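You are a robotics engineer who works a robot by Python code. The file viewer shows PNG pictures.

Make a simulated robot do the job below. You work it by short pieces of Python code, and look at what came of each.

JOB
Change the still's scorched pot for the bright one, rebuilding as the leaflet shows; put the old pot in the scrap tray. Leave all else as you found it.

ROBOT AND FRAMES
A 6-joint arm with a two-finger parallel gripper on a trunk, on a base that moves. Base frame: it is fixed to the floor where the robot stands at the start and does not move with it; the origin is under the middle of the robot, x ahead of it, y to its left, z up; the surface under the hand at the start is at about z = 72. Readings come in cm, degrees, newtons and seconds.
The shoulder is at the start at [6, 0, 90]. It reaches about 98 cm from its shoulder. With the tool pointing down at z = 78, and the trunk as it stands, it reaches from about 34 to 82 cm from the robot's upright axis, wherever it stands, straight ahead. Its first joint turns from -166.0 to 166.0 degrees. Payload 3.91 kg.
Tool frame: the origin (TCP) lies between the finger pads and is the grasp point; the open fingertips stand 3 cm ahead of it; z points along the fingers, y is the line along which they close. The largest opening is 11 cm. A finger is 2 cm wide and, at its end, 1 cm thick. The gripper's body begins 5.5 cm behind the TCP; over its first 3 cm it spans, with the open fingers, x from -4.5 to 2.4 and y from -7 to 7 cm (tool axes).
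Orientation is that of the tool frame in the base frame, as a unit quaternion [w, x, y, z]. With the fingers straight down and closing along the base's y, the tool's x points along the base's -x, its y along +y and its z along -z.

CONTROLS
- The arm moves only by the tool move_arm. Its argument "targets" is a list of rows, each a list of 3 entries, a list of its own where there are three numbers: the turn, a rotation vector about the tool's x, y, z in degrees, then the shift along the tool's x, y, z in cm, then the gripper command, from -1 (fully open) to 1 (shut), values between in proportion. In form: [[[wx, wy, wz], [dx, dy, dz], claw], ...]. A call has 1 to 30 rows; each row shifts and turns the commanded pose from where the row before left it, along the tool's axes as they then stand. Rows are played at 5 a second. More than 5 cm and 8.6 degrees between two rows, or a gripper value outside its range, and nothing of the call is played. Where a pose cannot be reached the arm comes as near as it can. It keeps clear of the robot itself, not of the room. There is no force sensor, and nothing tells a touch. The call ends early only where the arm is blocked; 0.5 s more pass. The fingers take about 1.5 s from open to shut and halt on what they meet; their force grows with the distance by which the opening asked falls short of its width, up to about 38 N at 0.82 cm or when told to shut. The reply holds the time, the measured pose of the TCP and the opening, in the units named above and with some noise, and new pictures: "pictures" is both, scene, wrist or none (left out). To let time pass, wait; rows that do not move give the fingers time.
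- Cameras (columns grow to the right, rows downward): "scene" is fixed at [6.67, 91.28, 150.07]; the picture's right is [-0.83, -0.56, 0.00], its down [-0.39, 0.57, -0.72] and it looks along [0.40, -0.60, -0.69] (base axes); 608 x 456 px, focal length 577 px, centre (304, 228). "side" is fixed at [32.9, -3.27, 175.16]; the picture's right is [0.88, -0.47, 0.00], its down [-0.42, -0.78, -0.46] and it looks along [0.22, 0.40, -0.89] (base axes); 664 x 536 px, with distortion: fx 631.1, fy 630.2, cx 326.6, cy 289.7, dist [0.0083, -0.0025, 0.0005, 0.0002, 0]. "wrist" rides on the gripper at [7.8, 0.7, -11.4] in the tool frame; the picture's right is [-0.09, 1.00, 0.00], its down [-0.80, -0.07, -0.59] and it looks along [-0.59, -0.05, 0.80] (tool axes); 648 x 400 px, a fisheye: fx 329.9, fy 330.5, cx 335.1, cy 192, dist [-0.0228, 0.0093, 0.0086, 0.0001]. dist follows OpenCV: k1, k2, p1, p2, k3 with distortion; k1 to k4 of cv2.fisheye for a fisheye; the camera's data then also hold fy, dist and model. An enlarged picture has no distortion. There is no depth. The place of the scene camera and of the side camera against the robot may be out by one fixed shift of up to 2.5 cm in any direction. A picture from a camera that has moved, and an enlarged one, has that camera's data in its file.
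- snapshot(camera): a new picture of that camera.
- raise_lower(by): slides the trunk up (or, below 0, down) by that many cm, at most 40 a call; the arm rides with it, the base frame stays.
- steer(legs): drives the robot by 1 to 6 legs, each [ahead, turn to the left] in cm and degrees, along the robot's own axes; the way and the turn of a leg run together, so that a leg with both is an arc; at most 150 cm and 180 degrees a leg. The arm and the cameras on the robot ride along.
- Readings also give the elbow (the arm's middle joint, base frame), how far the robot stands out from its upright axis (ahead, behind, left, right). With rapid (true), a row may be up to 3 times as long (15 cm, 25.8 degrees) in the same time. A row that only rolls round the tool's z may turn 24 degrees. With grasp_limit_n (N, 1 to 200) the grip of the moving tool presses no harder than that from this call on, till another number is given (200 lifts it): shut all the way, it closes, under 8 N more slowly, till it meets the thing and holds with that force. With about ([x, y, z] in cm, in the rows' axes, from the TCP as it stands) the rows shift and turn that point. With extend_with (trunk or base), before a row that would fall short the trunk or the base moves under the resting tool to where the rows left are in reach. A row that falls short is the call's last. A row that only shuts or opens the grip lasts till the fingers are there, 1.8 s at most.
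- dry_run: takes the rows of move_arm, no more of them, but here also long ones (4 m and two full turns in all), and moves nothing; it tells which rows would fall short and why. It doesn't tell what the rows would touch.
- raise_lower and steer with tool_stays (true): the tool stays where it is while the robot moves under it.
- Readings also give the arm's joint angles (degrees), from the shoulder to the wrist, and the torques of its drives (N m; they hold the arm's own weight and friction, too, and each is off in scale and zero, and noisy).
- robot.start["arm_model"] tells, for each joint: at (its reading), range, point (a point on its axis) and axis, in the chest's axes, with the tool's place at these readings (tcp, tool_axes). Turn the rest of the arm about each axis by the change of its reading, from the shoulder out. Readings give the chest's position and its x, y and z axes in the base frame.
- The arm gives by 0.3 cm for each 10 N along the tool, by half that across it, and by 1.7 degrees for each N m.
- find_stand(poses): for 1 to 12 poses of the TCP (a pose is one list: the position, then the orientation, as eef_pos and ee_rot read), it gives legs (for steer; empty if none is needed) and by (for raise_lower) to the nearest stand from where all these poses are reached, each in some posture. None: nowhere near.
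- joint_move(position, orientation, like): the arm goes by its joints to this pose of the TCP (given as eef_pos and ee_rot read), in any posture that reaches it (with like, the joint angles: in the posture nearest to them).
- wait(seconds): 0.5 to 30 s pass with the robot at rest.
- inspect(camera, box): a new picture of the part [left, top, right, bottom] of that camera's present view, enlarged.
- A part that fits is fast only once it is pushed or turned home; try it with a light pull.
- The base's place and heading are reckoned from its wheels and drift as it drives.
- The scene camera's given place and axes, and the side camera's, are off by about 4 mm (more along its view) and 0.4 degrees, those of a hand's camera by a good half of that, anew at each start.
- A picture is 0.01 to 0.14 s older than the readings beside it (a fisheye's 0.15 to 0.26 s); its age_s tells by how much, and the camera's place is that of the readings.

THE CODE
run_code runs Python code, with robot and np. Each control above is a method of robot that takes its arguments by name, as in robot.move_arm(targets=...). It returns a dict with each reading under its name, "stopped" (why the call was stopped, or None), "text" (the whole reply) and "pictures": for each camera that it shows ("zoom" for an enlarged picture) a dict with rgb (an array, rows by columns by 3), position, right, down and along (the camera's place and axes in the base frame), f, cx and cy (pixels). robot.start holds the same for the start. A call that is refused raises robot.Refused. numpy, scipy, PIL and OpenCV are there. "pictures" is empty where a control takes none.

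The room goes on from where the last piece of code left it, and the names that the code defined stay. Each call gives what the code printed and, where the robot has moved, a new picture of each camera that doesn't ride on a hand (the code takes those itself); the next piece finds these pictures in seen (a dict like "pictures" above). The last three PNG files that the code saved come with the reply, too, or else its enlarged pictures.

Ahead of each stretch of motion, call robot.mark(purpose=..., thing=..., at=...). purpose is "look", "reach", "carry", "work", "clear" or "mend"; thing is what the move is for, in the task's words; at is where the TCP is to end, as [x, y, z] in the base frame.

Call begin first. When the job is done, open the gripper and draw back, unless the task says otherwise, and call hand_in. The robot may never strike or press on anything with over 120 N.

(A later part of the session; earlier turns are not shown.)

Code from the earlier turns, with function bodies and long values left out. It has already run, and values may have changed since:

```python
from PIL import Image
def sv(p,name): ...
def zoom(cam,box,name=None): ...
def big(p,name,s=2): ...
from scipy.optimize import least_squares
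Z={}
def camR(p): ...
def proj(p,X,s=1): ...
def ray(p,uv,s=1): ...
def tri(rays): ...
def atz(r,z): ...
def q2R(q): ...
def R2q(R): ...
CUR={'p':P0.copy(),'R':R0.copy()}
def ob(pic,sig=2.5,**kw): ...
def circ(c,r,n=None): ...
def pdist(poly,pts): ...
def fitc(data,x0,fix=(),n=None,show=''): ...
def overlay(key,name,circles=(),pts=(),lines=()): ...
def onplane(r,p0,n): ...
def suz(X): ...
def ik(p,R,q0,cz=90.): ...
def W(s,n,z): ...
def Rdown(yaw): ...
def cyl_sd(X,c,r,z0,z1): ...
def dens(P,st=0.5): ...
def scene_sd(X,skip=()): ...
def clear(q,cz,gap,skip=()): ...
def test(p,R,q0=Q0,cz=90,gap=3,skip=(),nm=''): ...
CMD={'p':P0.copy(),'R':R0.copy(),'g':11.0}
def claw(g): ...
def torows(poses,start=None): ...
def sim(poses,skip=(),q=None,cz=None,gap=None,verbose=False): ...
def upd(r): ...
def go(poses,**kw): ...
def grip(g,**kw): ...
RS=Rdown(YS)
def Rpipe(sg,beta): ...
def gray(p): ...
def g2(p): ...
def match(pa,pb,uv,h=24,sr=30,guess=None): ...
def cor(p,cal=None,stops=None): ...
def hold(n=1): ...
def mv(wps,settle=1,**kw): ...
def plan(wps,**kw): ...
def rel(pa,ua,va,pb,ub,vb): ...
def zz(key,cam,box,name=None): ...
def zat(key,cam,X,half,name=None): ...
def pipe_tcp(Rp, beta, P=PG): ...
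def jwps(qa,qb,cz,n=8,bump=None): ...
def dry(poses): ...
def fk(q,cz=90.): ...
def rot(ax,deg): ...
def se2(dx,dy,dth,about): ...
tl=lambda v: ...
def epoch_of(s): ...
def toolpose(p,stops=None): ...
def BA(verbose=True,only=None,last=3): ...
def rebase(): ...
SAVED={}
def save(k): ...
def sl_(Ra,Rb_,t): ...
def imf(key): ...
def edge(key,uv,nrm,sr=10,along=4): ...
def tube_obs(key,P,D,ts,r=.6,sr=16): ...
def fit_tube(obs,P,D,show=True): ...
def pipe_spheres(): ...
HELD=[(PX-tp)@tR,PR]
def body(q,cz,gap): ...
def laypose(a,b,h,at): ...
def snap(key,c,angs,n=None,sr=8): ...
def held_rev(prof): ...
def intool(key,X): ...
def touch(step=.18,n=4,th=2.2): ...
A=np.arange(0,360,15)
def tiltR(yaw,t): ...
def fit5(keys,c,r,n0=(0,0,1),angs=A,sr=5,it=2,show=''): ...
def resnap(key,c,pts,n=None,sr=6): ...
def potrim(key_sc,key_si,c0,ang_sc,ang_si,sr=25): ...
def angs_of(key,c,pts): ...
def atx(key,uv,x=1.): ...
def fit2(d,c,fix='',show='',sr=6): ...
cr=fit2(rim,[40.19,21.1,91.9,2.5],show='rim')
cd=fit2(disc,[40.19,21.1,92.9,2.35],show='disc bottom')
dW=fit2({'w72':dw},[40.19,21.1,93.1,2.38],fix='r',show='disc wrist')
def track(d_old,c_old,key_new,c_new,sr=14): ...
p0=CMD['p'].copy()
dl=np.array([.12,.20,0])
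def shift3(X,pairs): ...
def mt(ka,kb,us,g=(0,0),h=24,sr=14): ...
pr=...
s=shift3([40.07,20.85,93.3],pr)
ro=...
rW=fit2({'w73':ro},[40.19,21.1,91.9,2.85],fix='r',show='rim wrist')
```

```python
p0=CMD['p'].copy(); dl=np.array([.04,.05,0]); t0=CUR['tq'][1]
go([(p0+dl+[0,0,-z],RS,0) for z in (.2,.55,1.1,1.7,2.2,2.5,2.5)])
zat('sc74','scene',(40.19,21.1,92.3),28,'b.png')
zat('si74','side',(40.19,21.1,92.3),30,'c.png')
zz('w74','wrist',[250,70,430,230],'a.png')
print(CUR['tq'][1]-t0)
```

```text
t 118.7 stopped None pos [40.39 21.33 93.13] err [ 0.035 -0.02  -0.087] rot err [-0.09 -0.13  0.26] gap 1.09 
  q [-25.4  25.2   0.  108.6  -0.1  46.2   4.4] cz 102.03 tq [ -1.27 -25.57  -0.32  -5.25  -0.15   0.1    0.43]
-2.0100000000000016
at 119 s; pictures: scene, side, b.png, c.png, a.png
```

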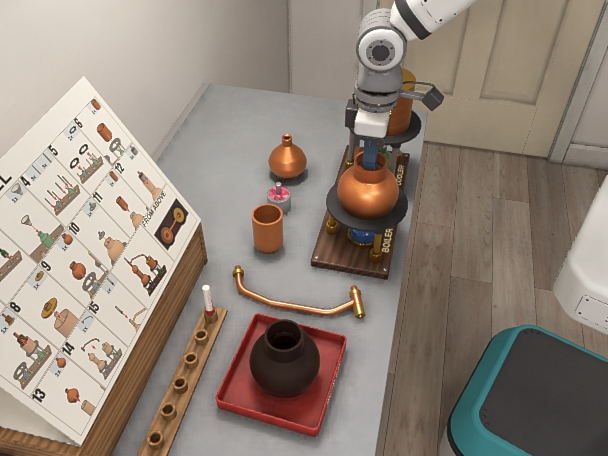

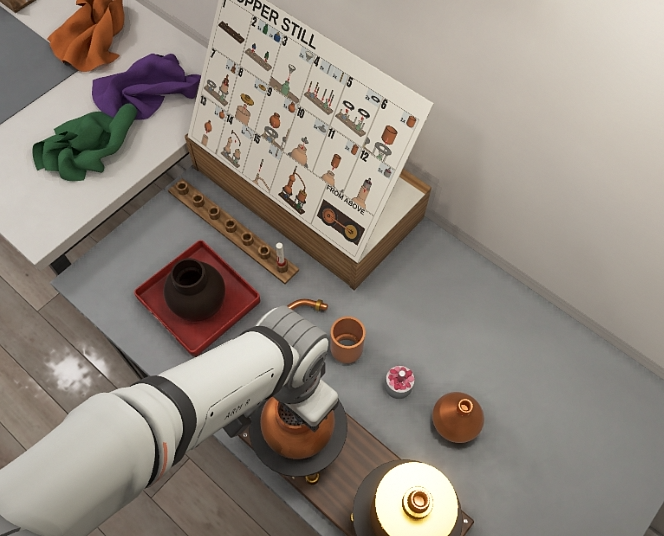

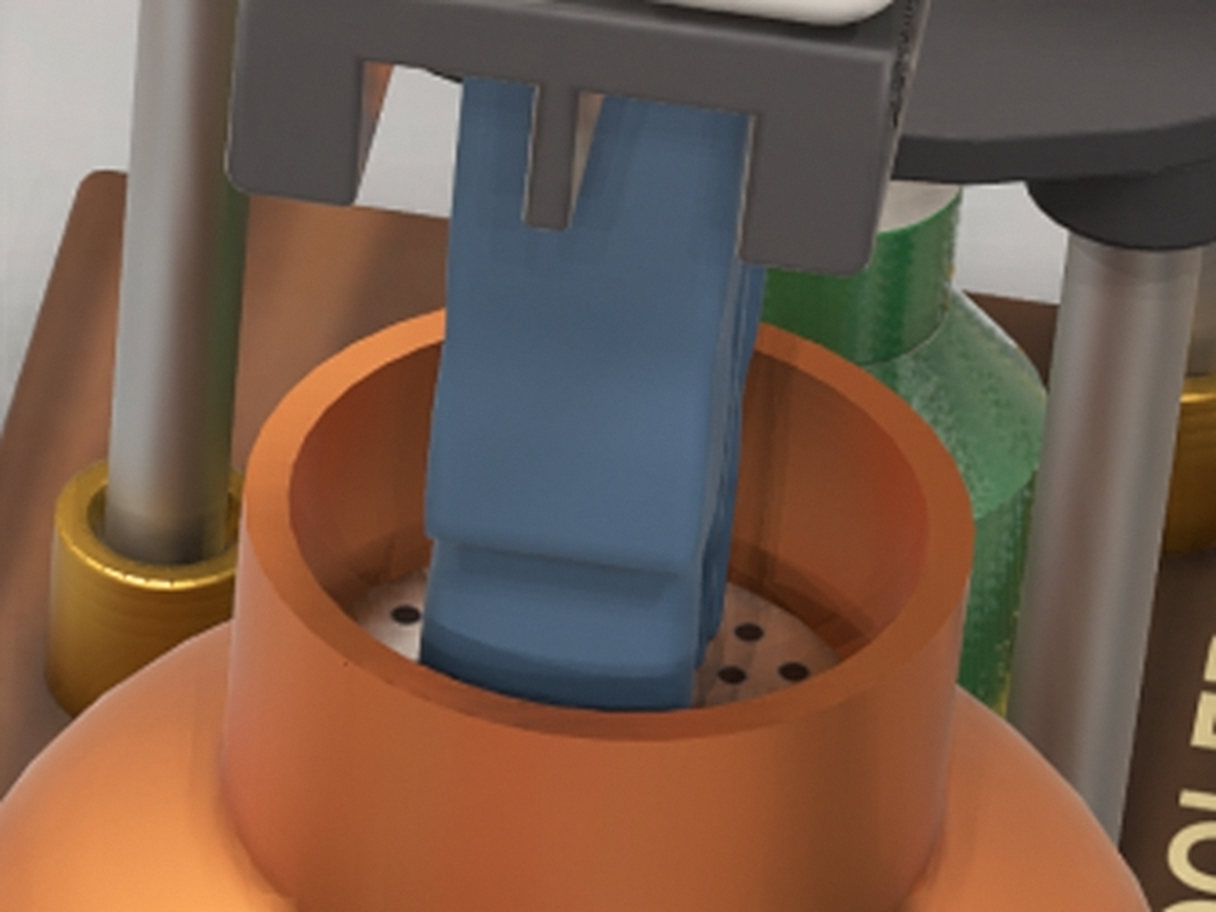

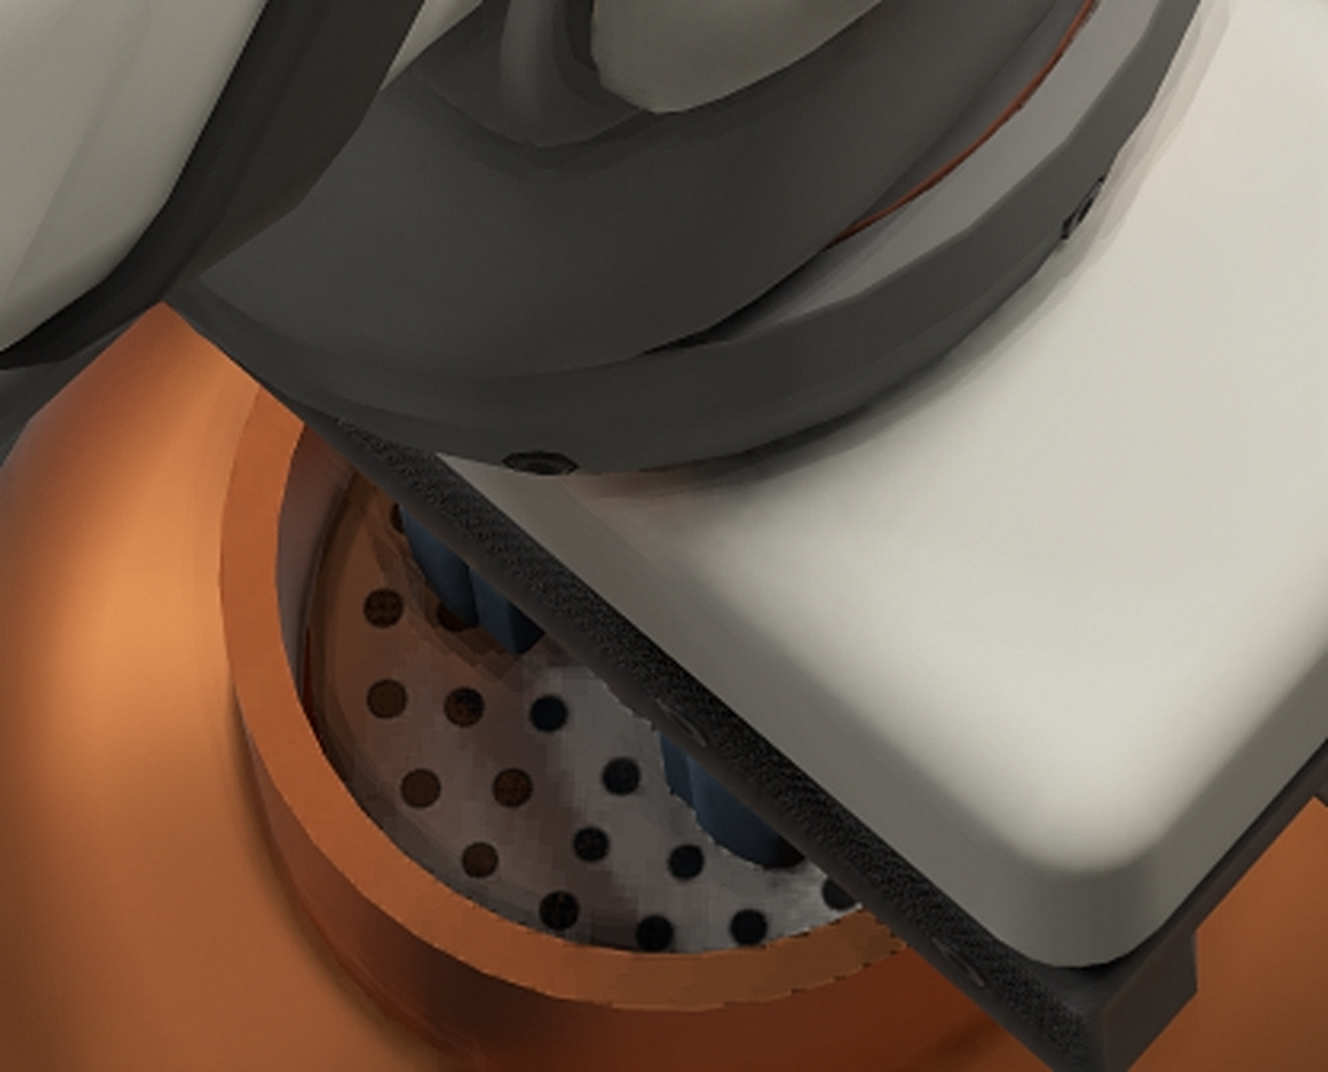

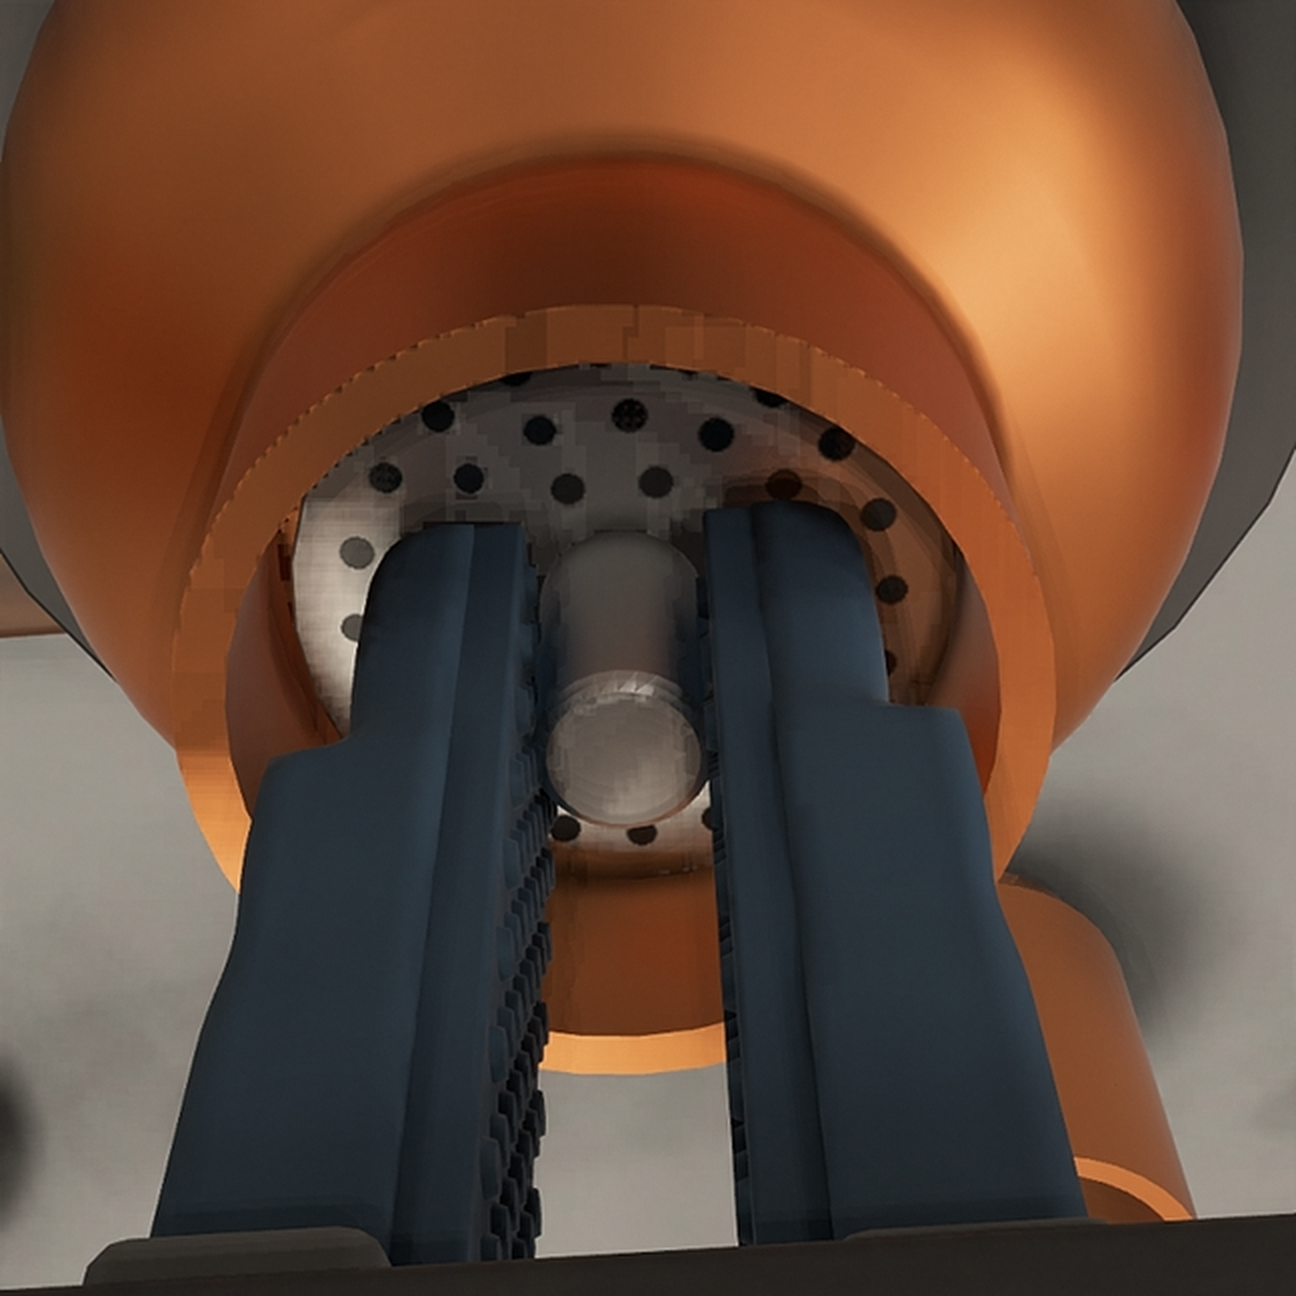

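```python
ro=[(172,690),(185,610),(225,510),(290,425),(380,362),(480,322),(610,305),(740,320),(850,360),(940,425),(1005,510),(1045,600),(1056,700),(1045,780),(1015,860),(185,780),(215,855),(560,1068),(620,1074),(700,1067)]
rW=fit2({'w74':ro},[40.19,21.1,91.9,2.85],fix='r',show='rim wrist'); it=intool('w74',rW); print(it)
t0=CUR['tq'][1]; dz=it[2]-1.117+.15
go([(CMD['p']+[0,-.06,-dz],RS,0)]*2); print(CUR['tq'][1]-t0)
zz('w75','wrist',[250,70,430,230],'a.png')
rW=fitc({'w75':snap('w75',[rW[0],rW[1],rW[2],2.85],angs_of('w74',rW,ro),sr=20)},rW,fix='r'); rW=fitc({'w75':snap('w75',rW,angs_of('w74',rW,ro),sr=5)},rW,fix='r'); print(intool('w75',rW))
print([m[3]-m[2] for m in mt('w74','w75',[(567,488),(656,482),(623,760)])])
```

```text
rim wrist raw [40.196 21.232 91.794  2.85 ] rms px 1.5
rim wrist [40.2   21.221 91.8    2.85 ] rms px 0.6
[ 0.191 -0.065  1.417]
t 119.2 stopped None pos [40.48 21.41 92.98] err [0.125 0.12  0.213] rot err [-0.09 -0.13  0.26] gap 1.09 
  q [-25.3  25.3   0.  108.7  -0.1  45.9   4.3] cz 102.05 tq [ -0.61 -20.44  -0.35  -3.64  -0.13   0.33   0.34]
5.129999999999999
 [40.195 21.162 91.716  2.85 ] rms px 8.9
 [40.195 21.157 91.716  2.85 ] rms px 2.6
[ 0.197 -0.067  1.05 ]
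[array([0, 0]), array([0, 0]), array([0, 0])]
at 119 s; pictures: scene, side, a.png
```

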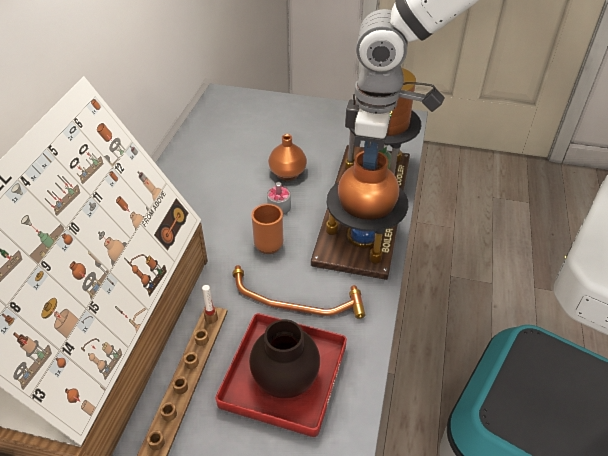

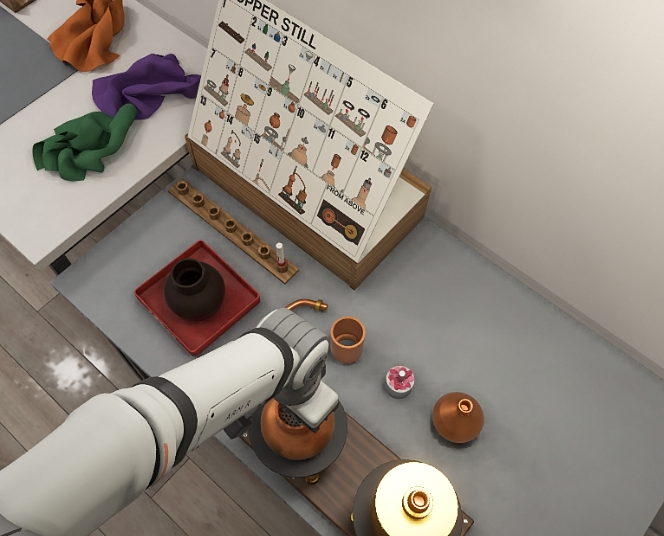

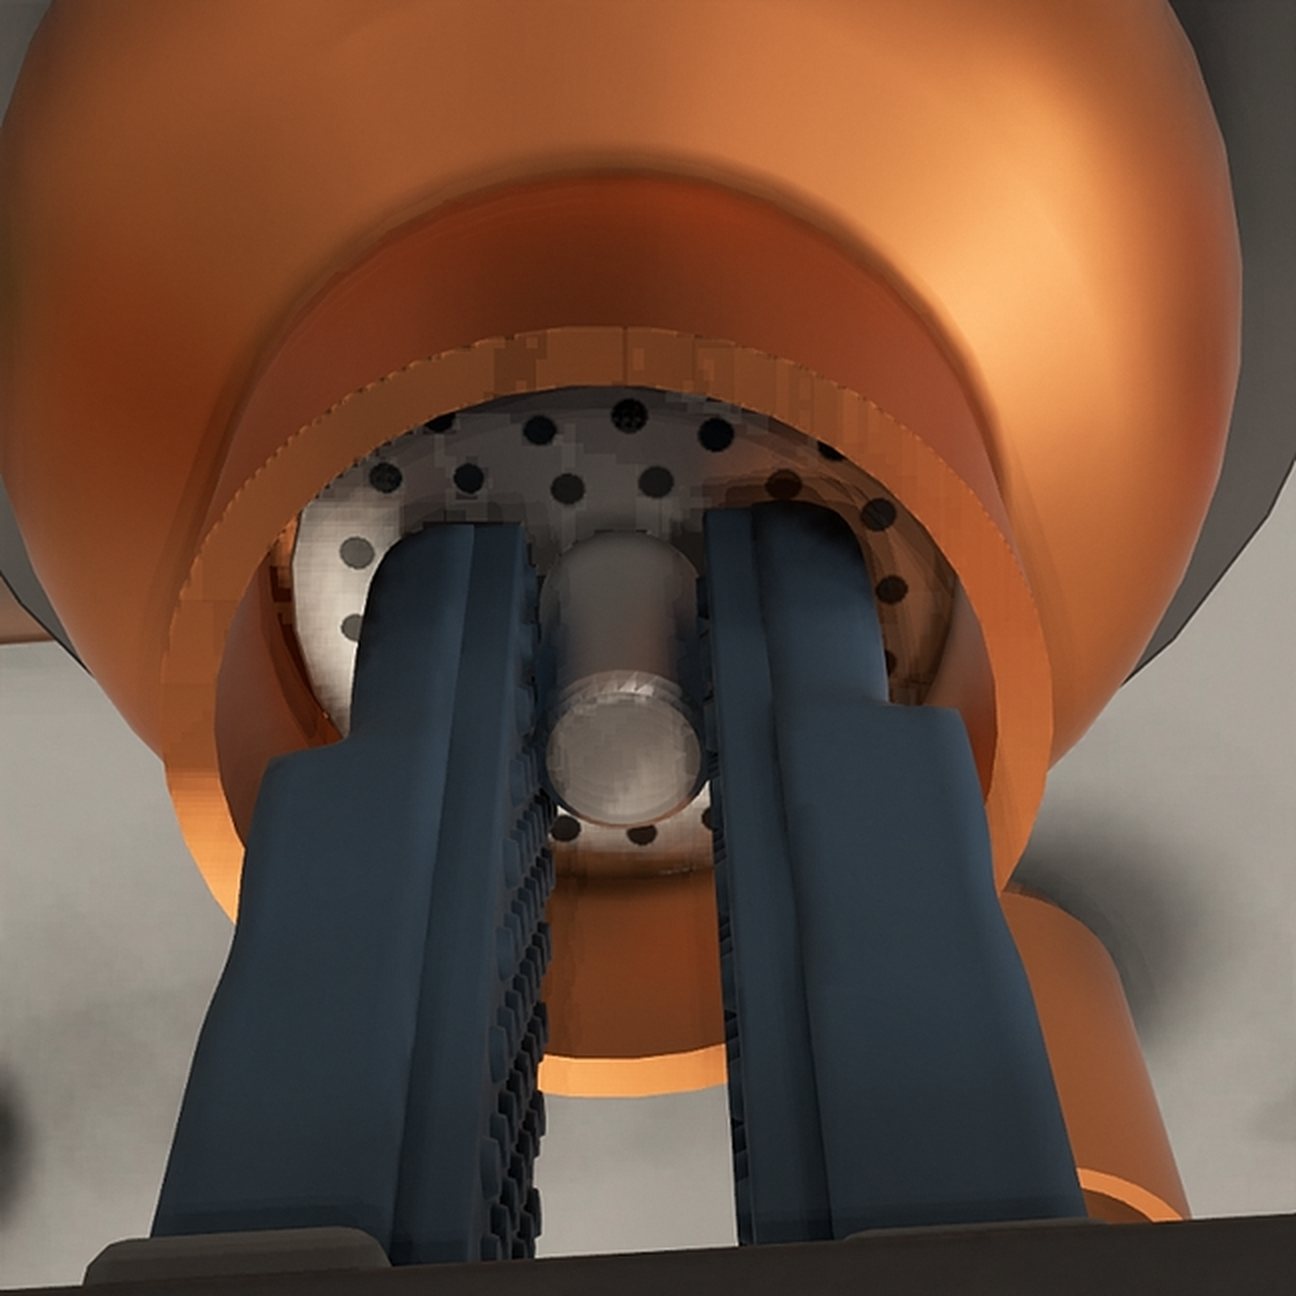

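```python
save('sieve_on')
cdn=SAVED['col_down']['p']; bdn=SAVED['basket_down']['p']; hdn=SAVED['head_down']['p']
zat('si76c','side',(cdn[0],cdn[1],79.5),28); zat('sc76c','scene',(cdn[0],cdn[1],77),32)
zat('si76b','side',(bdn[0],bdn[1],77),22); zat('sc76b','scene',(bdn[0],bdn[1],76),24)
zat('si76h','side',(hdn[0],hdn[1],80),25); zat('sc76h','scene',(hdn[0],hdn[1],79),25)
def autofit(keys,c,srs=(25,10,5),fix='',show='',angs=A):
    c=np.array(c,float)
    for s_ in srs:
        d={k:snap(k,c,angs,sr=s_) for k in keys}; cs={k:cor(Z[k]) for k in keys}; fr=[i for i in range(4) if 'xyzr'[i] not in fix]; c0=c.copy()
        def res(v):
            x=c0.copy();x[fr]=v
            return np.concatenate([pdist(proj(cs[k],circ(x[:3],x[3]),2),pts) for k,pts in d.items()])
        s=least_squares(res,c0[fr],diff_step=1e-5,loss='cauchy',f_scale=2); c[fr]=s.x
    print(show,c,'median px %.1f rms %.1f'%(np.median(np.abs(s.fun)),np.sqrt(np.mean(s.fun**2)))); return c
CC=autofit(['si76c','sc76c'],[cdn[0]+.13,cdn[1]+.05,80.0,2.5],fix='r',show='column bore top')
BK=autofit(['si76b','sc76b'],[bdn[0],bdn[1],78.1,.6],fix='r',show='basket knob')
HK=autofit(['si76h','sc76h'],[hdn[0],hdn[1],81.75,1.09],fix='r',show='head neck')
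def mosaic(items,name,w=660):
    ims=[]
    for k,cs in items:
        overlay(k,'tmp_.jpg',circles=cs); im=Image.open('tmp_.jpg'); ims.append(im.resize((w,int(im.height*w/im.width)),Image.LANCZOS))
    h=max(i.height for i in ims); M=Image.new('RGB',(w*2,h*((len(ims)+1)//2)))
    for i,im in enumerate(ims): M.paste(im,((i%2)*w,(i//2)*h))
    M.save(name)
mosaic([('si76c',[CC]),('sc76c',[CC]),('si76b',[BK]),('sc76b',[BK]),('si76h',[HK]),('sc76h',[HK])],'a.png')
```

```text
column bore top [54.754 31.876 80.065  2.5  ] median px 0.8 rms 1.5
basket knob [59.467 21.988 78.211  0.6  ] median px 1.1 rms 1.8
head neck [64.342 12.087 81.752  1.09 ] median px 1.4 rms 2.1
at 119 s; pictures: a.png
```

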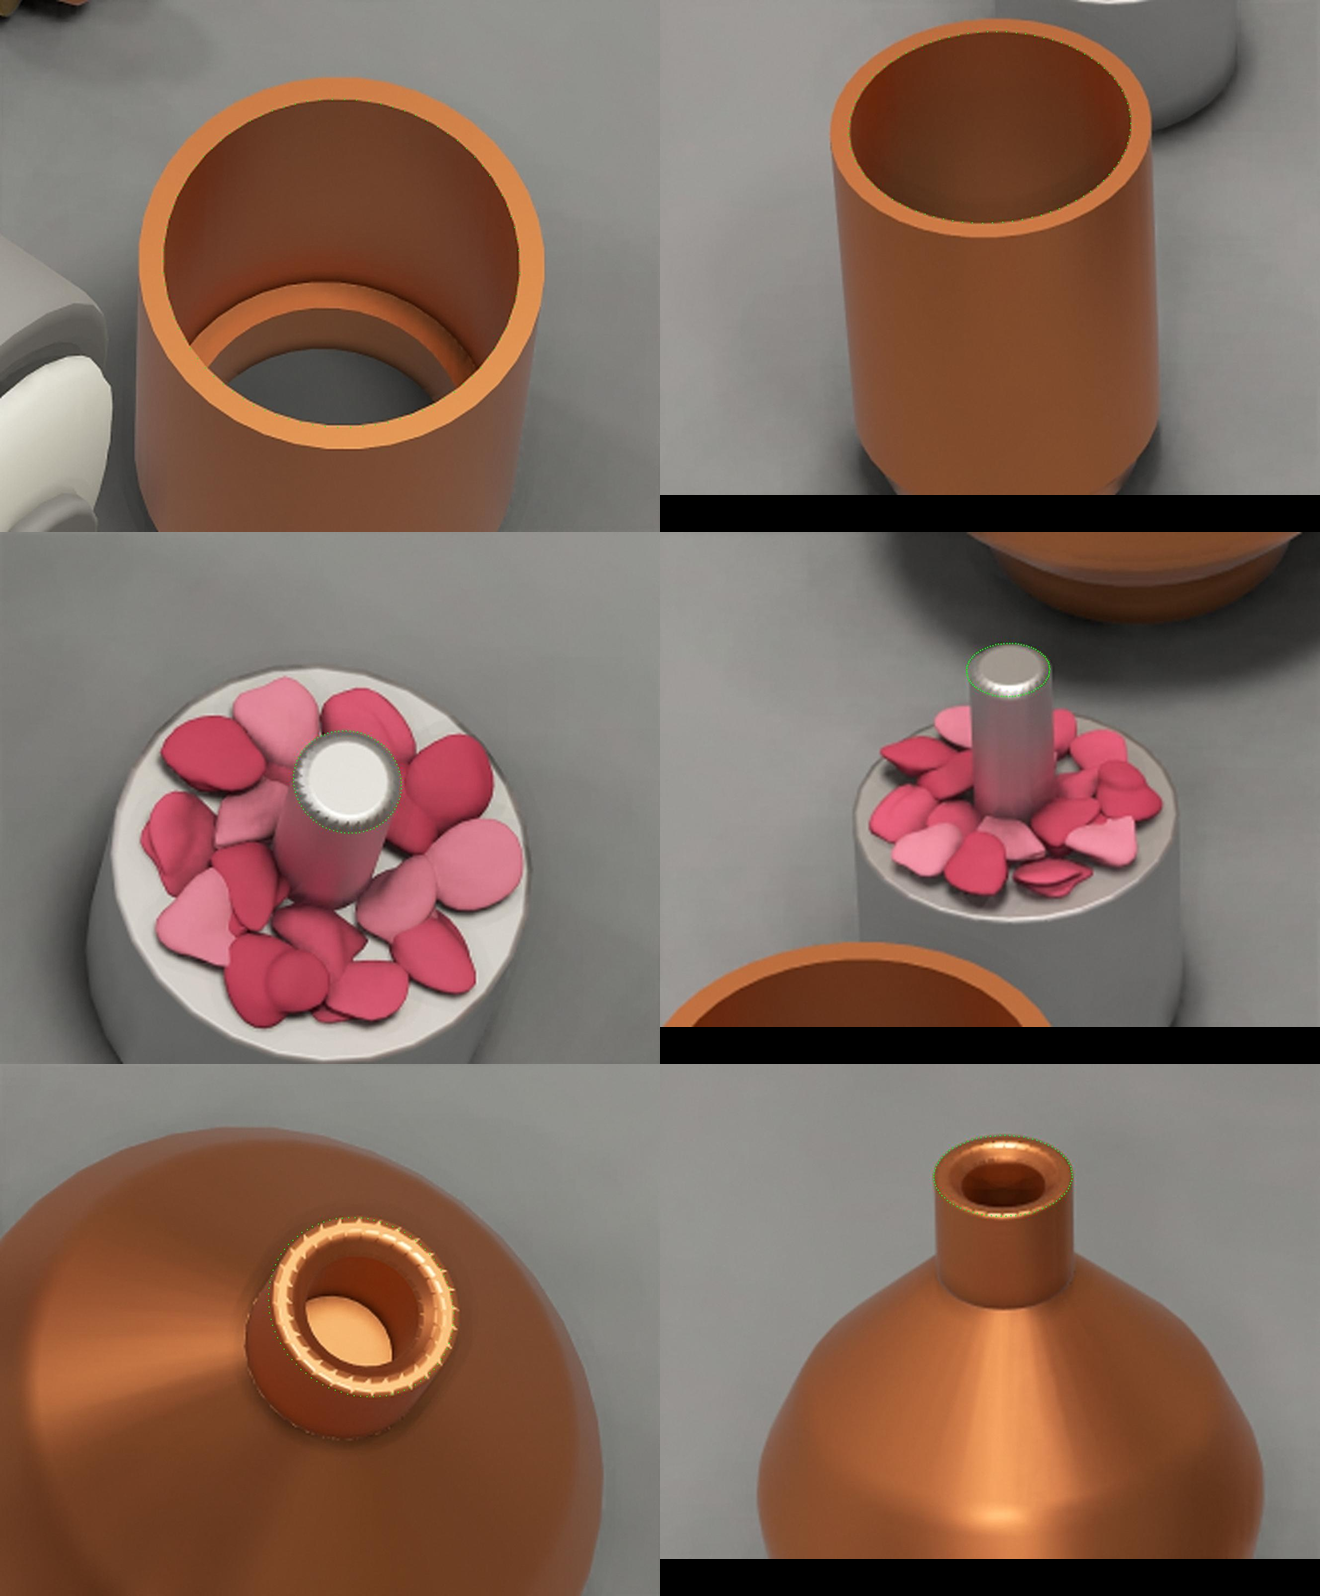

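```python
HELD.clear()
p0=CMD['p'].copy(); PC=np.array([54.85,32.0,80.0])
wps=[dict(p=p0+[0,0,3.0],g=1.75,v=1.5,b=.5),dict(p=p0+[0,0,6.5],g=2.2,v=3,b=2),dict(p=np.array([51,29,97.5]),g=6.5,v=4,b=5),dict(p=PC+[0,0,7],g=7.6,v=3.5,b=2),dict(p=PC,g=7.6,v=2)]
pl=plan(wps,start=dict(CMD,g=1.75)); sim(pl,verbose=True)
```

```text
0 [40.4 21.3 93.6] [-25.  25.   0. 109.   0.  47.   4.] [(-1.4, 'pot', 'finger'), (7.7, 'ring', 'finger')]
1 [40.4 21.3 95. ] [-25.  24.   0. 108.   0.  48.   4.] [(-0.0, 'pot', 'finger'), (9.1, 'ring', 'finger')]
2 [40.4 21.3 96.5] [-25.  22.   0. 107.   0.  51.   4.] [(1.5, 'pot', 'finger'), (10.0, 'cooler', 'body')]
3 [40.6 21.5 98.6] [-25.  21.   0. 105.   0.  54.   4.] [(3.6, 'pot', 'finger'), (11.4, 'cooler', 'body')]
4 [42.8 23.  98.9] [-26.  24.   0. 100.   0.  56.   5.] [(3.9, 'pot', 'finger'), (12.1, 'cooler', 'body')]
5 [45.8 25.2 98.4] [-26.  29.   0.  92.   0.  58.   6.] [(4.7, 'pot', 'finger'), (12.5, 'ring', 'finger')]
6 [48.7 27.3 97.7] [-27.  34.   0.  85.   0.  61.   6.] [(7.0, 'pot', 'finger'), (12.0, 'ring', 'finger')]
7 [50.8 28.9 96.1] [-27.  39.   0.  79.   0.  62.   7.] [(7.9, 'pot', 'finger'), (11.3, 'ring', 'finger')]
8 [52.3 30.  93.8] [-28.  43.   0.  76.   0.  61.   7.] [(8.6, 'pot', 'finger'), (10.3, 'ring', 'finger')]
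9 [53.4 30.9 90.8] [-28.  47.   0.  73.   0.  60.   7.] [(7.7, 'col_down', 'finger'), (9.2, 'ring', 'finger')]
10 [54.4 31.7 88.1] [-28.  51.   0.  70.   0.  59.   7.] [(5.0, 'col_down', 'finger'), (8.6, 'pot', 'cam')]
11 [54.8 32.  86.1] [-28.  53.   0.  70.   0.  58.   7.] [(3.2, 'col_down', 'finger'), (7.5, 'pot', 'cam')]
12 [54.9 32.  84.3] [-28.  54.   0.  70.   0.  56.   7.] [(1.6, 'col_down', 'finger'), (6.5, 'basket_down', 'finger')]
13 [54.9 32.  82.4] [-28.  56.   0.  70.   0.  54.   7.] [(0.9, 'col_down', 'finger'), (5.3, 'basket_down', 'finger')]
14 [54.9 32.  80.7] [-28.  57.   0.  70.   0.  53.   7.] [(0.9, 'col_down', 'finger'), (4.2, 'pot', 'cam')]
15 [54.9 32.  80. ] [-28.  58.   0.  70.   0.  52.   7.] [(0.9, 'col_down', 'finger'), (3.9, 'pot', 'cam')]
16 rows; q min [-28.  21.   0.  70.  -0.  46.   4.] max [-25.  58.   0. 109.   0.  62.   7.] max dq [1. 5. 0. 8. 0. 3. 1.] end [-28.  58.   0.  70.   0.  52.   7.]
   [(-1.4, 'pot', 'finger', 0), (0.9, 'col_down', 'finger', 13), (4.0, 'basket_down', 'finger', 15), (5.1, 'table', 'finger', 15), (5.6, 'leaflet', 'body', 15)]
at 119 s; pictures: none, as the robot has not moved
```

```python
robot.mark(purpose='clear',thing='sieve',at=(p0+[0,0,6]).tolist())
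go([(p0,RS,1.75)]+pl[:4])
robot.mark(purpose='reach',thing='column',at=PC.tolist())
go(pl[4:]+[pl[-1]])
zz('w77','wrist',[200,10,480,240],'a.png')
zat('si77','side',(40.19,21.1,91.5),30,'b.png'); zat('sc77','scene',(40.19,21.1,91.5),28,'c.png')
```

```text
t 121.3 stopped None pos [40.63 21.35 98.51] err [ 0.027 -0.119 -0.127] rot err [-0.38  0.16  0.38] gap 2.17 
  q [-25.3  21.1   0.  105.   -0.2  54.2   4.3] cz 102.03 tq [ -0.82 -22.73  -0.11  -5.31  -0.1    0.17   0.38]
t 124.3 stopped None pos [54.97 31.79 79.9 ] err [ 0.12 -0.21 -0.1 ] rot err [0.   0.   0.15] gap 7.58 
  q [-28.2  57.9   0.   69.9   0.   52.2   7.2] cz 102.03 tq [ -1.29 -37.83  -0.25  -5.91  -0.18   0.2    0.4 ]
at 124 s; pictures: scene, side, a.png, b.png, c.png
```

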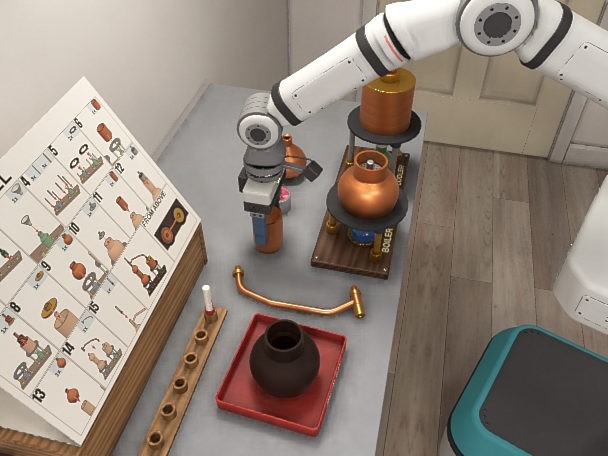

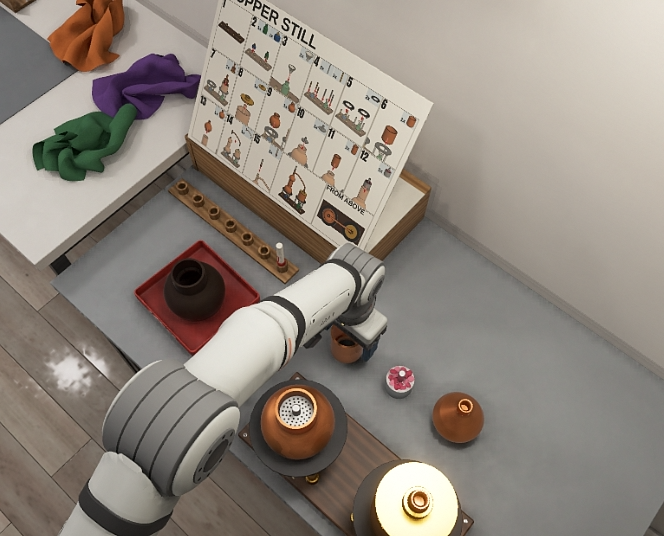

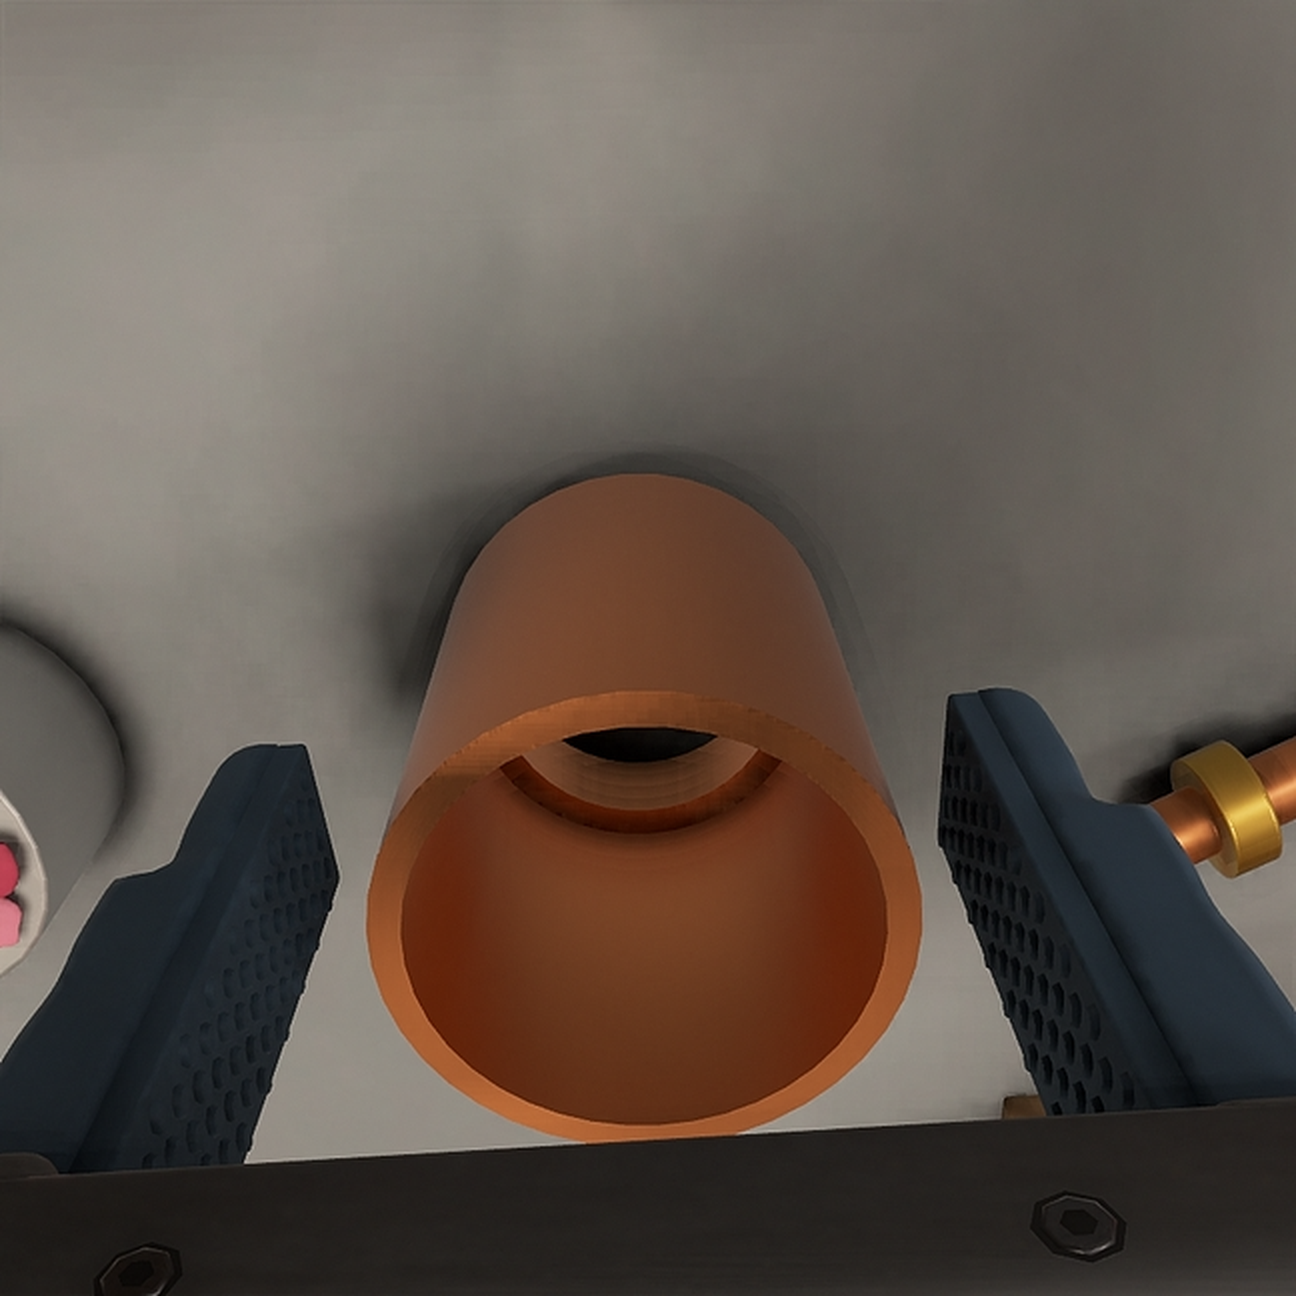

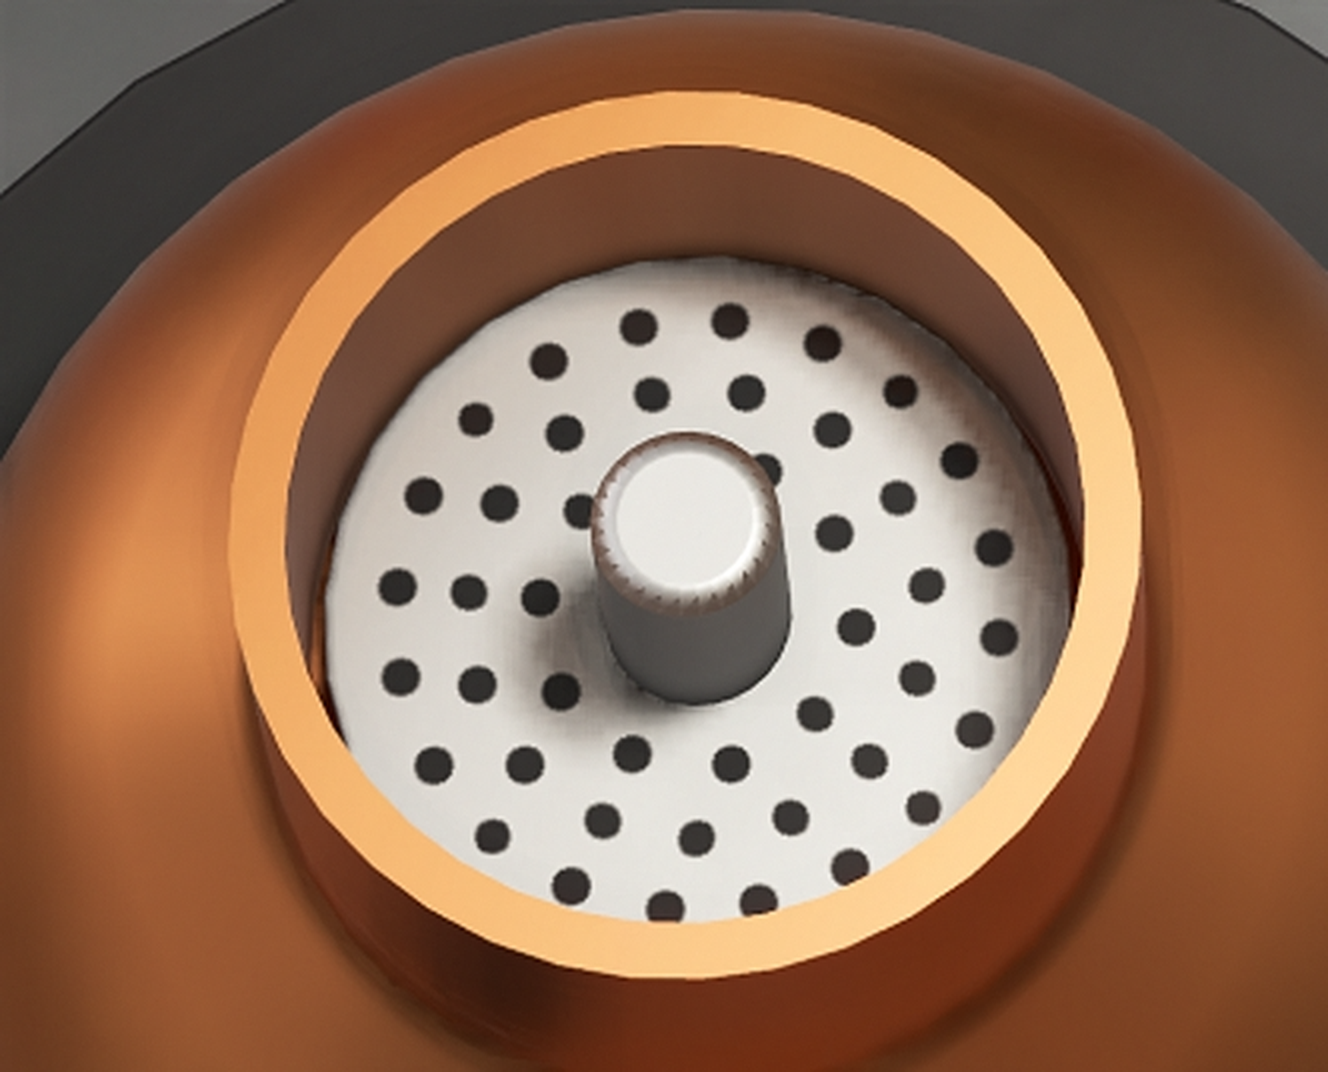

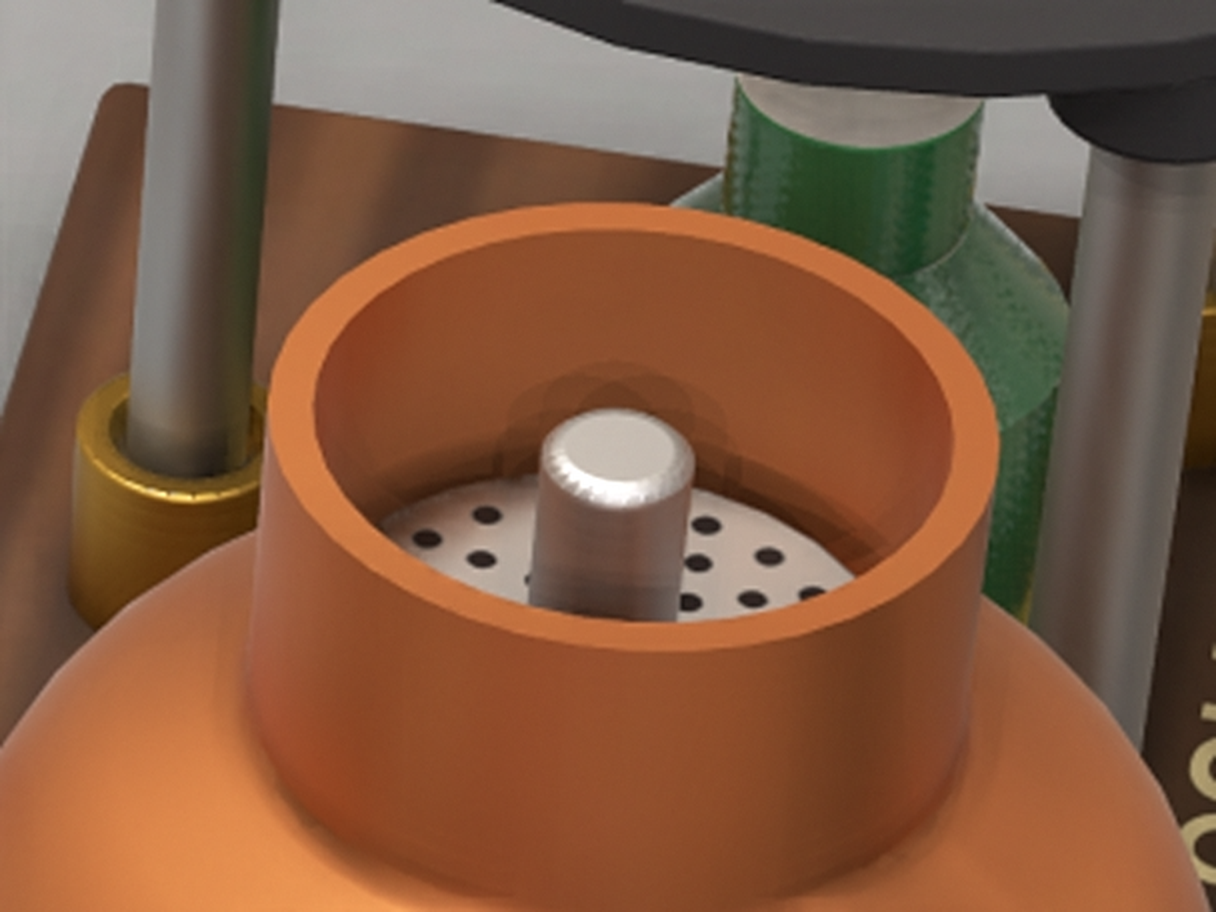

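```python
PRIM=autofit(['si77','sc77'],[40.19,21.1,91.9,2.5],srs=(12,5),show='pot bore')
SK=autofit(['si77','sc77'],[40.19,21.15,91.55,.6],srs=(15,6),fix='r',show='sieve knob')
go([(PC,RS,0)],grasp_limit_n=25)
save('col_pick')
zz('w78','wrist',[200,10,480,240],'a.png')
c=autofit(['w78'],[PC[0],PC[1],80.05,2.5],srs=(25,10,5),fix='r',show='col in hand'); c,n=fit5('w78',c,[2.5],show='col')
CH=intool('w78',c); Cn=CMD['R'].T@n; print(CH,Cn)
overlay('w78','a.png',circles=[[*c,2.5],[c[0],c[1],c[2]-7,2.85]])
```

```text
pot bore [40.195 21.088 91.905  2.492] median px 1.1 rms 1.7
sieve knob [40.24  21.194 91.604  0.6  ] median px 1.5 rms 2.0
t 125.7 stopped None pos [55.06 31.86 79.78] err [ 0.21 -0.14 -0.22] rot err [0.   0.   0.15] gap 5.65 
  q [-28.2  57.9   0.   69.7   0.   52.4   7.1] cz 102.03 tq [ -0.97 -36.97  -0.41  -5.68   0.01   0.22   0.34]
col in hand [54.859 31.997 80.248  2.5  ] median px 0.2 rms 0.3
col [54.856 31.999 80.251] tilt deg [0.02 0.2 ] rms 0.26
[-0.005 -0.003 -0.251] [-0.002  0.003 -1.   ]
at 126 s; pictures: scene, side, a.png
```

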